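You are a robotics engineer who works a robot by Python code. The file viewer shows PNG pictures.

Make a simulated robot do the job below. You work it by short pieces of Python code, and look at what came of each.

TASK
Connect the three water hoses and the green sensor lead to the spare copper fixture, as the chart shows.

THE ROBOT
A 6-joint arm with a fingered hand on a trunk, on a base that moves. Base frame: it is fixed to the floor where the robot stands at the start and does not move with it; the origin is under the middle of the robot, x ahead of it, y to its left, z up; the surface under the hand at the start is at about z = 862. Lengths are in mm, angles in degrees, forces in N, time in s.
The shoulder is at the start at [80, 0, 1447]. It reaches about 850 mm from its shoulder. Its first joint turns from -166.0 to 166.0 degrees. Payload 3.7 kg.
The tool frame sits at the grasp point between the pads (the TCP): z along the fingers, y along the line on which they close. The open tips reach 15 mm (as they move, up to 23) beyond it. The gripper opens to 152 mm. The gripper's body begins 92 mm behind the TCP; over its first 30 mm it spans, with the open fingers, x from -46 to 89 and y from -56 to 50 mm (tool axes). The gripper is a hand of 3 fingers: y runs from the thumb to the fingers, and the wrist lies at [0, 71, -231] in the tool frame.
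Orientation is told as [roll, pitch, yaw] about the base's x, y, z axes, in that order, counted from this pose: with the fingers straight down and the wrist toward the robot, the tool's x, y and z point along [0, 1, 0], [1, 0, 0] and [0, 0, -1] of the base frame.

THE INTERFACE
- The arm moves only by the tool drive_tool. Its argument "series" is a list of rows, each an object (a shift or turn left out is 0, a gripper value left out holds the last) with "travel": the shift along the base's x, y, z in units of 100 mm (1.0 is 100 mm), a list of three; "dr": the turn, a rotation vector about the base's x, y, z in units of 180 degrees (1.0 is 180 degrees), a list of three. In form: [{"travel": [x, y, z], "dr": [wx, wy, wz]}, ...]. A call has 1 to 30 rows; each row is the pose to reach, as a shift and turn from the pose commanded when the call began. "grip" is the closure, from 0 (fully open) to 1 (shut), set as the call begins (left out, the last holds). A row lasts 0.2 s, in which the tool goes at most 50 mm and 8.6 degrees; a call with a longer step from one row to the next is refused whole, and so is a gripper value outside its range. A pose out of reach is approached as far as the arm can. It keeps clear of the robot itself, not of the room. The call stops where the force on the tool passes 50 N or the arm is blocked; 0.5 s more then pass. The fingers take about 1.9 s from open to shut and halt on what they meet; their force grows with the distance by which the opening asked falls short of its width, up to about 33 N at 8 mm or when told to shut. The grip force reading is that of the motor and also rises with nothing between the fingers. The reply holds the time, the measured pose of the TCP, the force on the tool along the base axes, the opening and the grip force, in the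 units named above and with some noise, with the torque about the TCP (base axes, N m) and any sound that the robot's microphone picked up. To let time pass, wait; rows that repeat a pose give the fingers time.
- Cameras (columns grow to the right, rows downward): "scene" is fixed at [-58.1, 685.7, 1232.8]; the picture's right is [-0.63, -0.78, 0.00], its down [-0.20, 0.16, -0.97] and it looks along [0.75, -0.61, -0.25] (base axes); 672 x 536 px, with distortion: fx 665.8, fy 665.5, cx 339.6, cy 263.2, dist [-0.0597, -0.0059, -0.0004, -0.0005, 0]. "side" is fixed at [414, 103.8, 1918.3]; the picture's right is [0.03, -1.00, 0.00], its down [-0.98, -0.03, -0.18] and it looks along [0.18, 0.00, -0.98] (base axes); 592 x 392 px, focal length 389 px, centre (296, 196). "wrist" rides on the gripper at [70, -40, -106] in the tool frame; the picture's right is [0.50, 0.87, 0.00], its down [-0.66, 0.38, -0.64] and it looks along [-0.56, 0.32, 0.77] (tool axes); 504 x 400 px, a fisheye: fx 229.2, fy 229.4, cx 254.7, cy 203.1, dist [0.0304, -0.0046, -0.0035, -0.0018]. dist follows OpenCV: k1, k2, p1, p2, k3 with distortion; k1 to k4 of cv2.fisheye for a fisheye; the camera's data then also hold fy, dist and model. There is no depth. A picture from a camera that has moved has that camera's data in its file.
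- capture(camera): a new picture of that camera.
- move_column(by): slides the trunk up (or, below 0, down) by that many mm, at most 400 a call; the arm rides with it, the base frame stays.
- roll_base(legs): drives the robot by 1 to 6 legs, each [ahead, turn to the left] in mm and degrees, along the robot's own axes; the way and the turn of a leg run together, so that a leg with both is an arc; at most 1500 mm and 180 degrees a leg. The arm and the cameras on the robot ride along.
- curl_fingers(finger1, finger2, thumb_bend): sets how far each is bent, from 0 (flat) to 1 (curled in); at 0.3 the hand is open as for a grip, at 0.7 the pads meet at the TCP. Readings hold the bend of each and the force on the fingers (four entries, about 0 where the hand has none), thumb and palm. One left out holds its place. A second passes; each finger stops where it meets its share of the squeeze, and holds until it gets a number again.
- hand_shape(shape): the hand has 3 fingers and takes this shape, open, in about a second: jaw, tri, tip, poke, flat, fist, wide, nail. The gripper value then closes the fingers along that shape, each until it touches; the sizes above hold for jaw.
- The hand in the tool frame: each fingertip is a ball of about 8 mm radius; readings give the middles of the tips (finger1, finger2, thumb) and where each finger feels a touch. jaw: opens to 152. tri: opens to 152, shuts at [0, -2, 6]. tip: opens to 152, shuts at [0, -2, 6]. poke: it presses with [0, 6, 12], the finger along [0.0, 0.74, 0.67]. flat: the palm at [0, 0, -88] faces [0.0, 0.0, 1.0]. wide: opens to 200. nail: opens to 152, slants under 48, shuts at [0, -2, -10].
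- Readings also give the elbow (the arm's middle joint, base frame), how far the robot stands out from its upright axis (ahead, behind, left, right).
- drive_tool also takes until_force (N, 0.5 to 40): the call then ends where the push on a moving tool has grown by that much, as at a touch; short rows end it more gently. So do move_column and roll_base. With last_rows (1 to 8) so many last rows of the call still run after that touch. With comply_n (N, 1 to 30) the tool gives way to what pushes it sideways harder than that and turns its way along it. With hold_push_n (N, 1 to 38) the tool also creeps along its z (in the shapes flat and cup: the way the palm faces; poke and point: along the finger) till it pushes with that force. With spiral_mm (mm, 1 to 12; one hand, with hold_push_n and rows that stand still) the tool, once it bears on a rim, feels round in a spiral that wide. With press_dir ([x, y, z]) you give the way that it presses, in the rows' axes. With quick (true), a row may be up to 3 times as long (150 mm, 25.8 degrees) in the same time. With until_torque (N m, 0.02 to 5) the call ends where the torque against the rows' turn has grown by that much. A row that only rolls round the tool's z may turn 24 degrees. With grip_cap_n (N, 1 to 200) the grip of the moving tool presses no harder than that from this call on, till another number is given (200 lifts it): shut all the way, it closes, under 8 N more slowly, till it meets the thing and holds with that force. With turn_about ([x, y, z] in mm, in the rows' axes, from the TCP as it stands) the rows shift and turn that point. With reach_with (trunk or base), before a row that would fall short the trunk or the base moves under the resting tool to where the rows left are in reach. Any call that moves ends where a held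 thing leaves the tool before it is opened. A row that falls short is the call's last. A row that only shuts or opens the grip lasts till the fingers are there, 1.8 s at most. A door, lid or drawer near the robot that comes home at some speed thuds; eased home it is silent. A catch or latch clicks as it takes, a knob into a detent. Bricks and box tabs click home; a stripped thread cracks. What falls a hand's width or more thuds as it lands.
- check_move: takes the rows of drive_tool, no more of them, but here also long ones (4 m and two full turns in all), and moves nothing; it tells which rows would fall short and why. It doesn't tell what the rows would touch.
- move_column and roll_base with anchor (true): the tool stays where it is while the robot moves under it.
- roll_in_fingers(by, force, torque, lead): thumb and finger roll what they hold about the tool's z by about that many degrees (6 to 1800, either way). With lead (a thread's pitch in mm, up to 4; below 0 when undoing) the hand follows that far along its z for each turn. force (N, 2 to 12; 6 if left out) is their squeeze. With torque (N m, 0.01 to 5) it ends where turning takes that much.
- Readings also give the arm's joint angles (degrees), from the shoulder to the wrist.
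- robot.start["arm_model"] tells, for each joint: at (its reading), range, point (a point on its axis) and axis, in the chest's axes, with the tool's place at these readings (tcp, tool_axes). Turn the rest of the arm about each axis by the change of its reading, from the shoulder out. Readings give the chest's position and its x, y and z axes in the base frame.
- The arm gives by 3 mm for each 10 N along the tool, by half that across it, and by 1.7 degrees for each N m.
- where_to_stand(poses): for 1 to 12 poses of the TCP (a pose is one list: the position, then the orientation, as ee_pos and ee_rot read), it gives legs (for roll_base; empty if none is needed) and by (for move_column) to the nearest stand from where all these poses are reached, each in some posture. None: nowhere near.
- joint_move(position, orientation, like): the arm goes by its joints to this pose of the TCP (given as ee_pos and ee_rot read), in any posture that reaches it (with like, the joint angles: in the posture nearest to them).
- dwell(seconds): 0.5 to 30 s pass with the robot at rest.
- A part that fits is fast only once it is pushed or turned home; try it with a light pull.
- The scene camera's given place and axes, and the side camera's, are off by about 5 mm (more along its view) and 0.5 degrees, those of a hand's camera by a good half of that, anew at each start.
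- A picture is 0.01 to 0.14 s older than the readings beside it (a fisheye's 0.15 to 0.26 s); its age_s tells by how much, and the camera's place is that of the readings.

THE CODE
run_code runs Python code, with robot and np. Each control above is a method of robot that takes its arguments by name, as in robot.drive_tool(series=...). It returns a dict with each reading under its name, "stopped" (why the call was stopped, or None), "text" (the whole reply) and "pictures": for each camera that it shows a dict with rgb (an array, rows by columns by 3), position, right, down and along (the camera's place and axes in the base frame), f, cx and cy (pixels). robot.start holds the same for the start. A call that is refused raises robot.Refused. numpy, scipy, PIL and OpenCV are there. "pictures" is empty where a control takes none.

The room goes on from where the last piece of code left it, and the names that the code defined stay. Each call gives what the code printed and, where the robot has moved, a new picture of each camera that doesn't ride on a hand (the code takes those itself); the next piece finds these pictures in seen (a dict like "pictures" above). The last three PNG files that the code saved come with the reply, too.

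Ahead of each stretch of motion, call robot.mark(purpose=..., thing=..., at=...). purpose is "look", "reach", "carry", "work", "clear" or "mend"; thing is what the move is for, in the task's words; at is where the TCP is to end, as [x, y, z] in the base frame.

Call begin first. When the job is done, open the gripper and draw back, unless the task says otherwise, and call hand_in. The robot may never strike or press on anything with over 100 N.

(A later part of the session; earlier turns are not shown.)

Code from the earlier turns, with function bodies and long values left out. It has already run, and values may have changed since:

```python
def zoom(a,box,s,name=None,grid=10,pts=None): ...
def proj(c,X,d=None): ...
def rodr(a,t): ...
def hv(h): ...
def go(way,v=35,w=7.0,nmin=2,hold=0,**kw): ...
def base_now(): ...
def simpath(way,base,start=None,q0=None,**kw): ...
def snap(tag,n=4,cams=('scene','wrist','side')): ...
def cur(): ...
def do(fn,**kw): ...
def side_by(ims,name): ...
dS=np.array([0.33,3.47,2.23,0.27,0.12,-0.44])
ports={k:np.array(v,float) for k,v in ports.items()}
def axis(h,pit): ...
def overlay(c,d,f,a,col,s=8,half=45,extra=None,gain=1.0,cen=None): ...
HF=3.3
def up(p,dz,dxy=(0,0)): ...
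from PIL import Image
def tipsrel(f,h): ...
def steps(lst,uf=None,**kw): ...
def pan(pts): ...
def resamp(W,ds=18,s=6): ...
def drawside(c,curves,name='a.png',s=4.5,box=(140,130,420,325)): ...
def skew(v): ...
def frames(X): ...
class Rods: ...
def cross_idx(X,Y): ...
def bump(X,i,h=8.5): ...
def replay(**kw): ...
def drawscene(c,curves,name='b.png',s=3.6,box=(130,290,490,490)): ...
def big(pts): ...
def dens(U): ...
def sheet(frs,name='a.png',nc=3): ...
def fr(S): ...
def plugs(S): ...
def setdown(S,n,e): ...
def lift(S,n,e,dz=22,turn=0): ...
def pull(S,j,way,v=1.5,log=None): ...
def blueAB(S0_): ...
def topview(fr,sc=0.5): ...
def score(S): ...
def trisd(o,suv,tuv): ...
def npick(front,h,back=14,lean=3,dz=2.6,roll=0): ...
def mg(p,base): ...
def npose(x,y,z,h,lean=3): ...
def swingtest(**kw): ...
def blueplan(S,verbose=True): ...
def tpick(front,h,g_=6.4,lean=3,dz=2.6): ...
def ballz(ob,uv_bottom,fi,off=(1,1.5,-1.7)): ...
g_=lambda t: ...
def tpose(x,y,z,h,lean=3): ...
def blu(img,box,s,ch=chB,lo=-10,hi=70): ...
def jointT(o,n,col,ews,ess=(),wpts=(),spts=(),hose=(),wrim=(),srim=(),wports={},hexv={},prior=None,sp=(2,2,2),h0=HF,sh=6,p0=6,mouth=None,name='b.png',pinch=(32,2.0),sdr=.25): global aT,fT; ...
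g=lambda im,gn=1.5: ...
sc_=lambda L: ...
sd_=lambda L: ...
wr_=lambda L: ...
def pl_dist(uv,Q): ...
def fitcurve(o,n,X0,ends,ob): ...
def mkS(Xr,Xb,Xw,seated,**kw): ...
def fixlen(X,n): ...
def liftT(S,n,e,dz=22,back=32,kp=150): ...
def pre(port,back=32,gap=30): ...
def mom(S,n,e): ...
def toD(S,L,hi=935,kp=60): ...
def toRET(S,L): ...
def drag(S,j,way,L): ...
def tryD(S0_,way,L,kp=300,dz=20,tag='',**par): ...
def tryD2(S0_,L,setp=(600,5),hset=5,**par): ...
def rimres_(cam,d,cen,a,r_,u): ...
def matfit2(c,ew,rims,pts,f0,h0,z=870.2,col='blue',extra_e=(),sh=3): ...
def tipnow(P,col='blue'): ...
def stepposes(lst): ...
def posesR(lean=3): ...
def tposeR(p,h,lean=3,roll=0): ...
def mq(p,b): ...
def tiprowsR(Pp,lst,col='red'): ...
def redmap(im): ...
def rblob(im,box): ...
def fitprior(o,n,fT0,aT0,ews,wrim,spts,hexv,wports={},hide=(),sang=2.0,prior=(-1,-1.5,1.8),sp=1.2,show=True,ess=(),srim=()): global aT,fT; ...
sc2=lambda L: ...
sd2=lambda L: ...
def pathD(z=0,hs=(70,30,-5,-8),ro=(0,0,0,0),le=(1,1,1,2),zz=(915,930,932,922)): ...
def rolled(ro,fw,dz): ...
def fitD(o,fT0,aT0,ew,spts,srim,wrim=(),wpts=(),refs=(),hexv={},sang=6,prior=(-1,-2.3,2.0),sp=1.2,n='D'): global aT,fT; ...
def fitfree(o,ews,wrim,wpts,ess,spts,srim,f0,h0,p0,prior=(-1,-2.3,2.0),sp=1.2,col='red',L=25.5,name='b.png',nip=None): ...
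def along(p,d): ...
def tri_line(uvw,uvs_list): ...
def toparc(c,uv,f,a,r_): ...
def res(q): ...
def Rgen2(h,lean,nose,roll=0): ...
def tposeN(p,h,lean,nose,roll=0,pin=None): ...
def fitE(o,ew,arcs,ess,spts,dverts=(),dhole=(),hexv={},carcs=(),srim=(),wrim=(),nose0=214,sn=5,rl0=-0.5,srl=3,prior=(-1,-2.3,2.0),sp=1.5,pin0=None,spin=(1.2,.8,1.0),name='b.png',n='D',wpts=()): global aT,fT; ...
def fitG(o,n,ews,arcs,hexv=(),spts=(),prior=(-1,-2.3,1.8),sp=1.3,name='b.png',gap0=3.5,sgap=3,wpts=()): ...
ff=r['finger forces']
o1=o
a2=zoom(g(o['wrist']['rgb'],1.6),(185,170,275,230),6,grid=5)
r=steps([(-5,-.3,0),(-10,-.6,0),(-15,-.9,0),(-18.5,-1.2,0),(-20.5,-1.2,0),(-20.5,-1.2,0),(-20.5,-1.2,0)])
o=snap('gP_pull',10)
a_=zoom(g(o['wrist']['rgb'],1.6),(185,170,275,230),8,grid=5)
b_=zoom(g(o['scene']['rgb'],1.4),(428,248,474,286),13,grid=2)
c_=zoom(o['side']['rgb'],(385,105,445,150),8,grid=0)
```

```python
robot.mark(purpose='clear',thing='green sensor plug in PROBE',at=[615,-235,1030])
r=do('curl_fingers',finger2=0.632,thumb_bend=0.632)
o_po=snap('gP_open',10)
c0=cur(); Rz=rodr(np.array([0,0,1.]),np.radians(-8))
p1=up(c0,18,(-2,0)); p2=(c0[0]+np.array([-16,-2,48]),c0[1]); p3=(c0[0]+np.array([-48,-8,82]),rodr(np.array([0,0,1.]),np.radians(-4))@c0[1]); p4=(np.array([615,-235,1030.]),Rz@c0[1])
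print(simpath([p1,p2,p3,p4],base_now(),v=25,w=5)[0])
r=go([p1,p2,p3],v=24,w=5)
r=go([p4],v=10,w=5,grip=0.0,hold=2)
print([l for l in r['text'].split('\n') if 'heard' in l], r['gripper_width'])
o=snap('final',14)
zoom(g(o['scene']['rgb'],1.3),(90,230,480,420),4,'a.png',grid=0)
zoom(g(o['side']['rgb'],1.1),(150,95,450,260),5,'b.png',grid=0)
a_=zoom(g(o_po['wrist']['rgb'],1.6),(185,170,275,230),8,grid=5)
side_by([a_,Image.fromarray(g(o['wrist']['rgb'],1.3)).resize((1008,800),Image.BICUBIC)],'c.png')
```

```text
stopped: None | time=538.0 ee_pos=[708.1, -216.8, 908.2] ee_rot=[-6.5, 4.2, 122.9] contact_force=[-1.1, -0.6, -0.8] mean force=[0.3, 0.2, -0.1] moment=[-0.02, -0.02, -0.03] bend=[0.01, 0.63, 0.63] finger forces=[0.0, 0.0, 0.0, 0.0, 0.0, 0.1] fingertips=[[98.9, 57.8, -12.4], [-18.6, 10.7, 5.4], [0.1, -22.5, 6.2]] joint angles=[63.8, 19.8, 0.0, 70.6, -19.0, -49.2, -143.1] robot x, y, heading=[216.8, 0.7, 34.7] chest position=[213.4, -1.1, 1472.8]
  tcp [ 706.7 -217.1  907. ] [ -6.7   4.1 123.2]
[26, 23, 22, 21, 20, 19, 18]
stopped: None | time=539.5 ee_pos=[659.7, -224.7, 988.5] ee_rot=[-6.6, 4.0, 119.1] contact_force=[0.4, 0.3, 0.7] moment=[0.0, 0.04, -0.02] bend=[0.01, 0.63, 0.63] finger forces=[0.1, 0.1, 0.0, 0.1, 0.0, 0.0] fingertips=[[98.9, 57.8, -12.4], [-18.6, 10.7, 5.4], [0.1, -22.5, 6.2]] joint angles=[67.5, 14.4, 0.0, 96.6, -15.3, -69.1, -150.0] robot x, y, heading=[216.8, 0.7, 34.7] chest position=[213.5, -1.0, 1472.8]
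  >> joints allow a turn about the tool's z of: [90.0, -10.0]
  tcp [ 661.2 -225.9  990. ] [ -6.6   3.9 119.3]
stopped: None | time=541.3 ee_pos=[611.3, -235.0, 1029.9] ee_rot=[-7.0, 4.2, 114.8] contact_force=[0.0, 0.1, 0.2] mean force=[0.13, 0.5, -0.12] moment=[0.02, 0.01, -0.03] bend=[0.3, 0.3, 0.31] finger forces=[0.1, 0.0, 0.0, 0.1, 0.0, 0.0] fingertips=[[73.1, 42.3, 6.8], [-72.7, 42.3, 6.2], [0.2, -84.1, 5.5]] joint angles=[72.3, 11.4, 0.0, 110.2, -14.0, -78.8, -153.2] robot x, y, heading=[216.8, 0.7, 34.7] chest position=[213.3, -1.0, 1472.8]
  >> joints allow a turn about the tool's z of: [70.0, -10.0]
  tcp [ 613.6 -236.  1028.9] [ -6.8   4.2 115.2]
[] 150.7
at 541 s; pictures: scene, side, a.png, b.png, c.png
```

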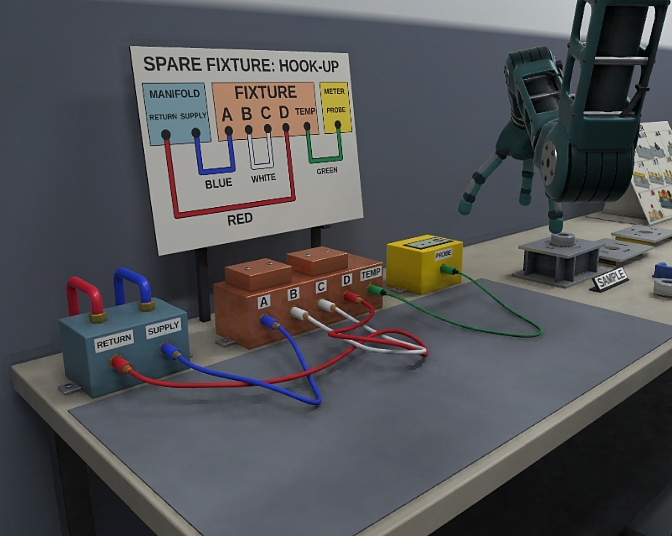

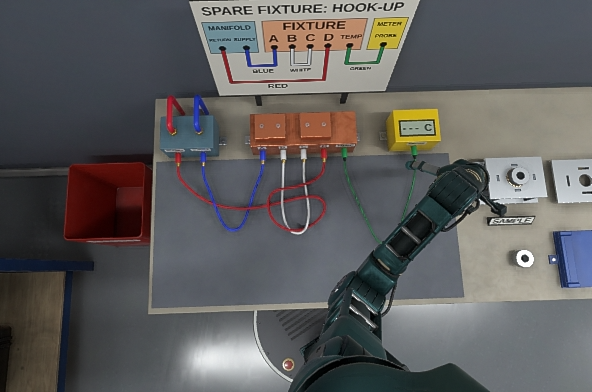

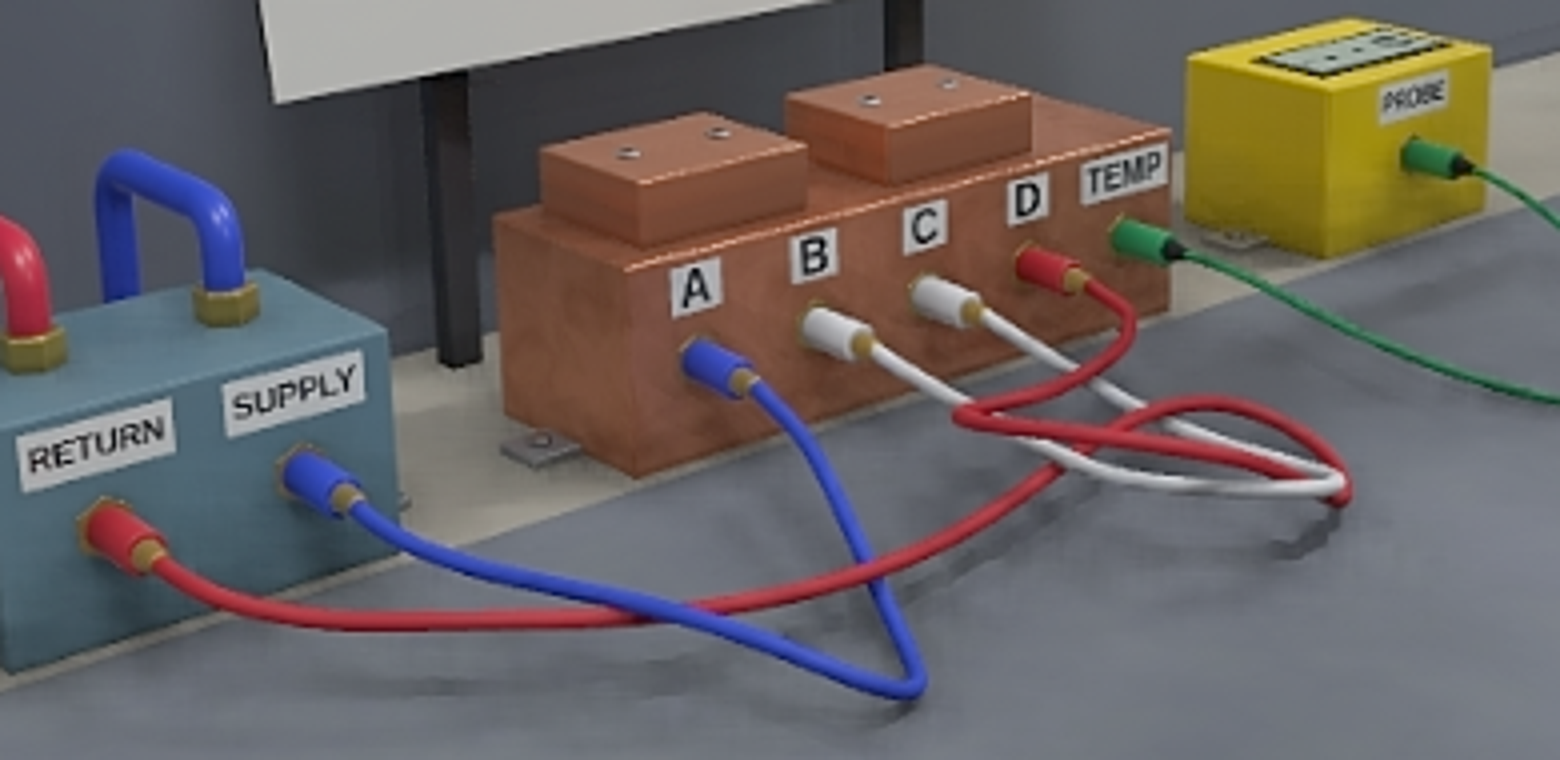

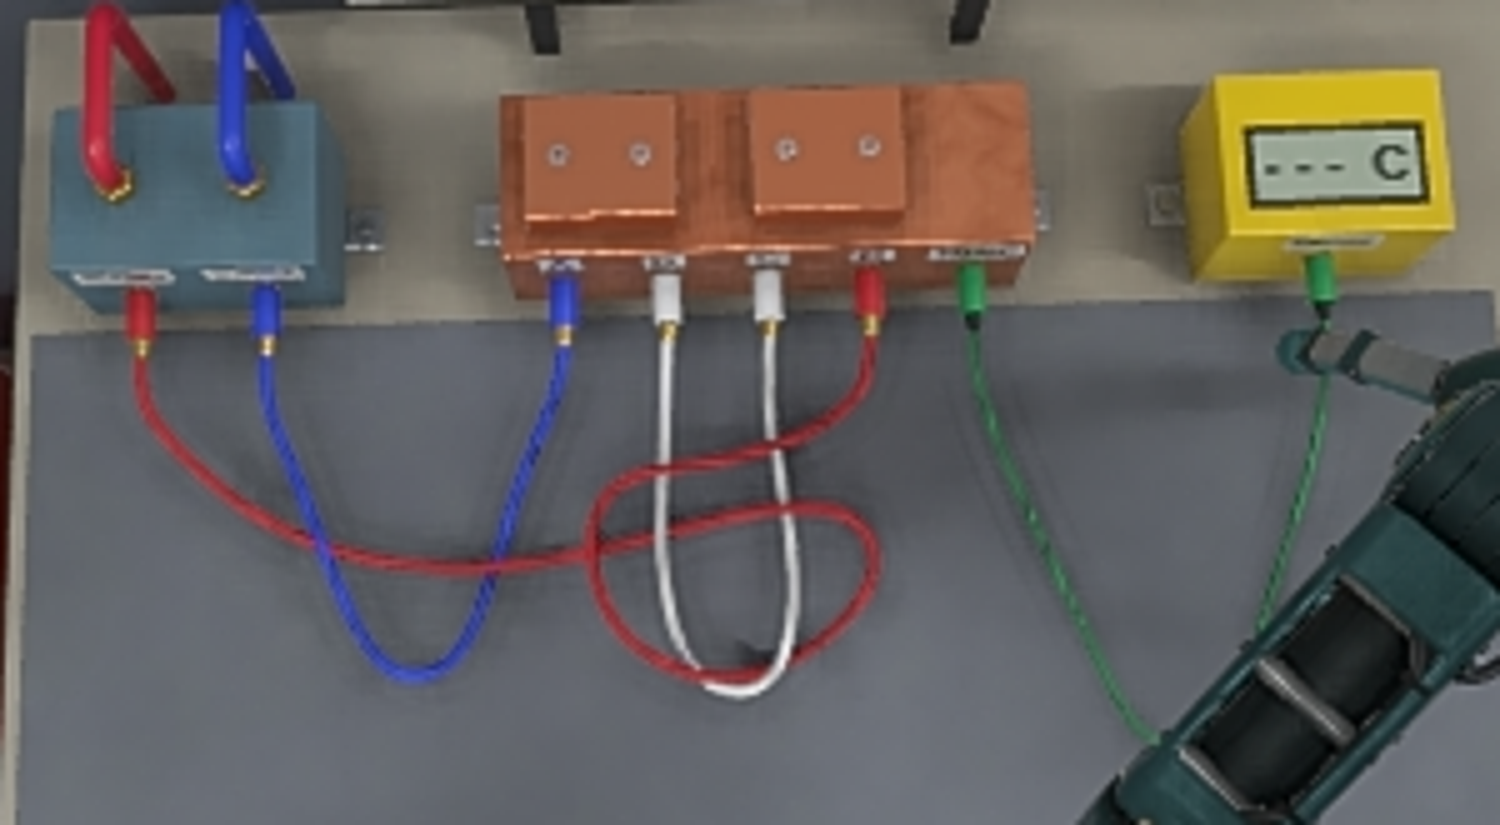

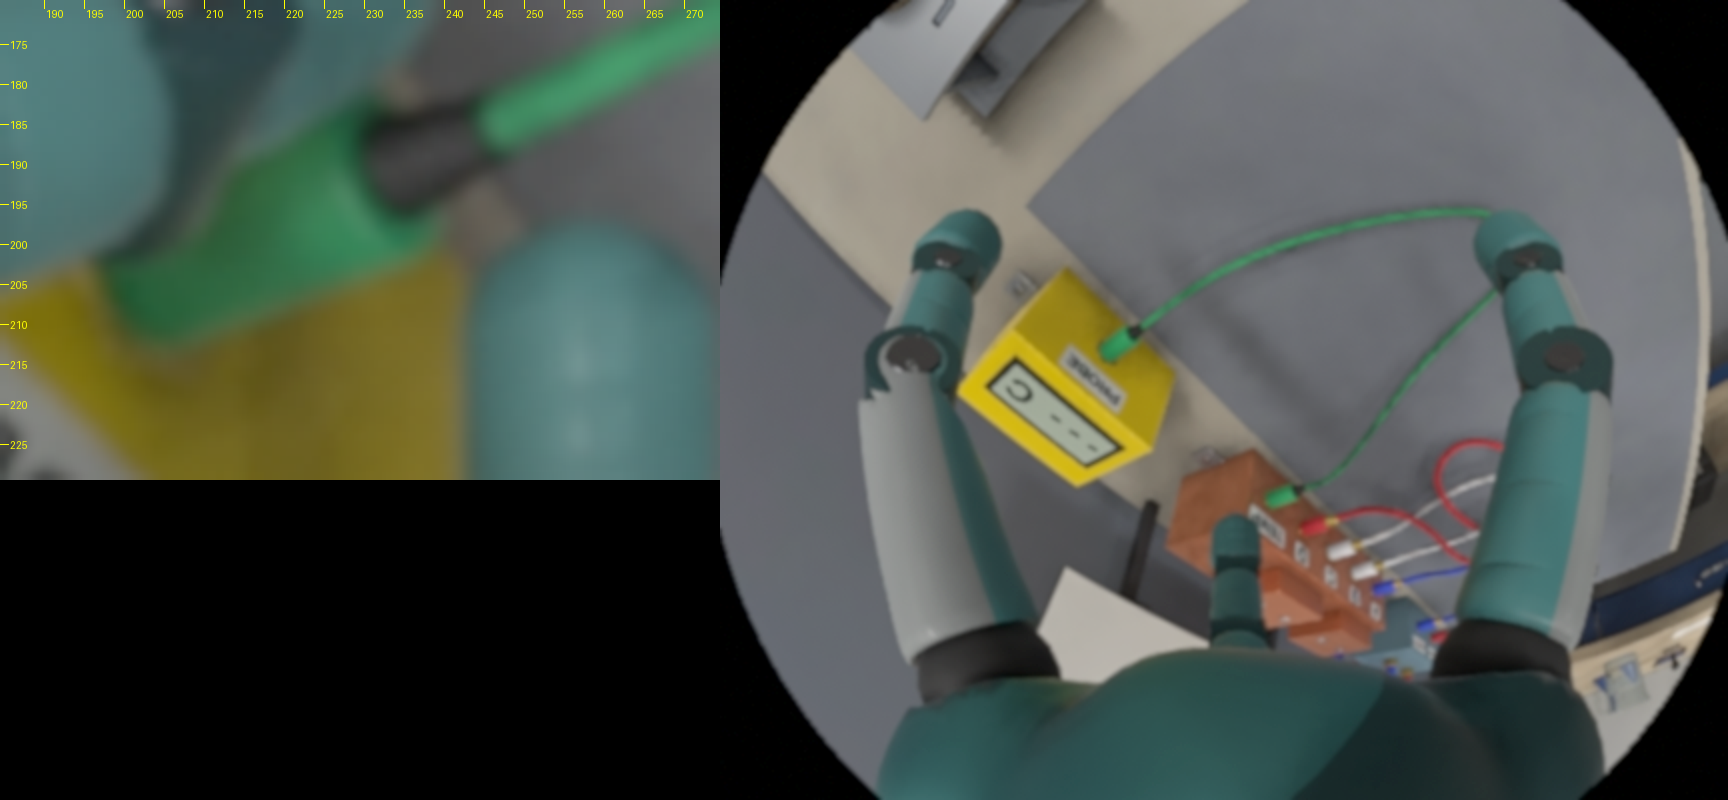

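```python
cols={'RET':'red','SUP':'blue','A':'blue','B':'white','C':'white','D':'red','TEMP':'green','PROBE':'green'}
A=axis(HF,0); ims=[overlay(o['scene'],dS,ports[k],A,cl,s=12,half=16,gain=1.3,cen=proj(o['scene'],ports[k]-A*15,dS)[0]) for k,cl in cols.items()]
im=Image.new('RGB',(4*384,2*384))
for i,x in enumerate(ims): im.paste(x,((i%4)*384,(i//4)*384))
im.save('a.png')
st=robot.start['pictures']
side_by([Image.fromarray(st['side']['rgb']),Image.fromarray(o['side']['rgb'])],'b.png')
side_by([Image.fromarray(st['scene']['rgb']),Image.fromarray(o['scene']['rgb'])],'c.png')
```

```text
at 541 s; pictures: a.png, b.png, c.png
```

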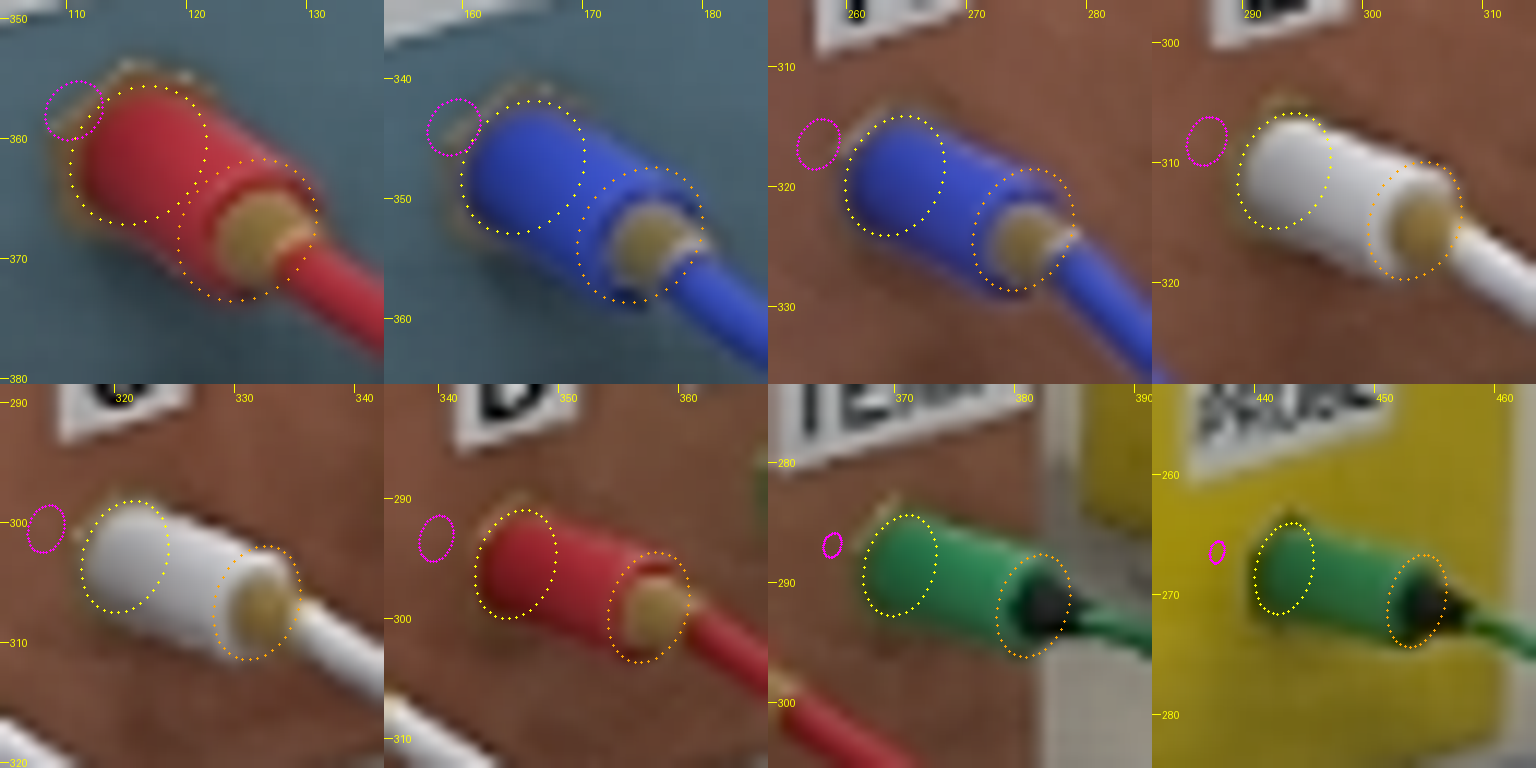

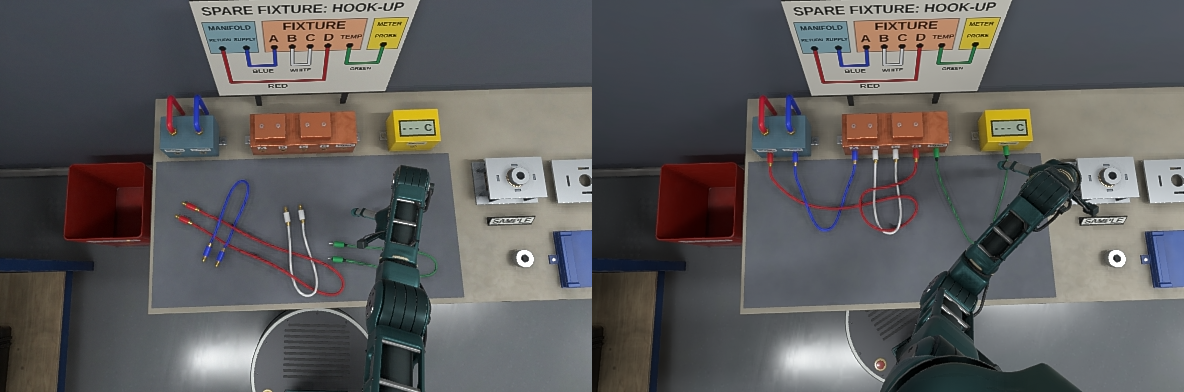

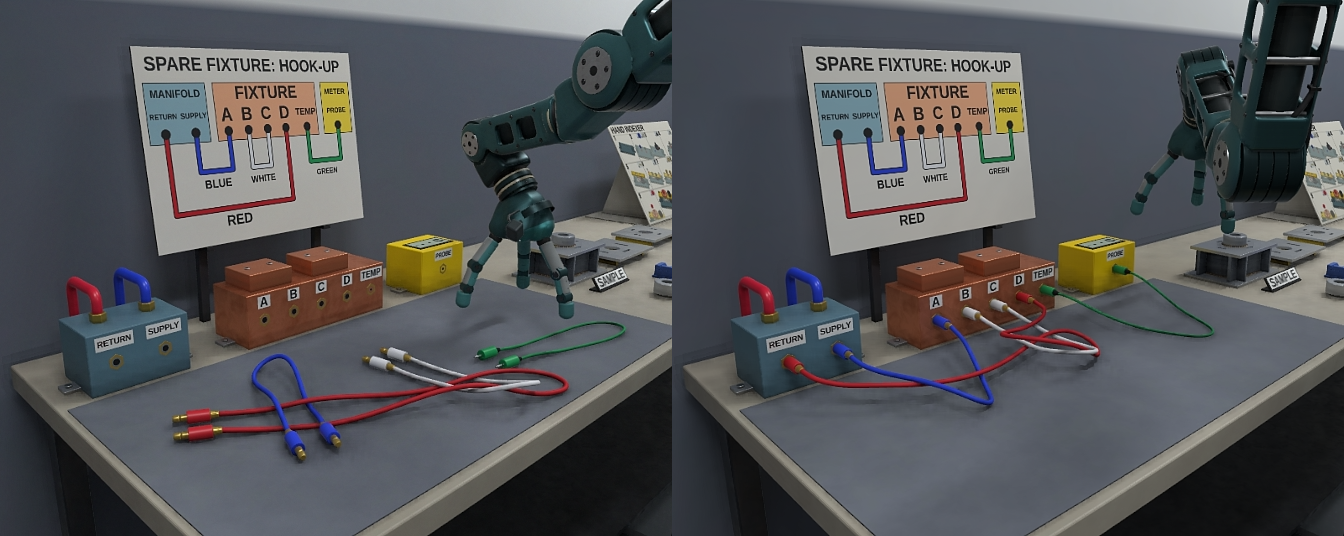

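Request:
hand_in()

```text
Handed in.
```

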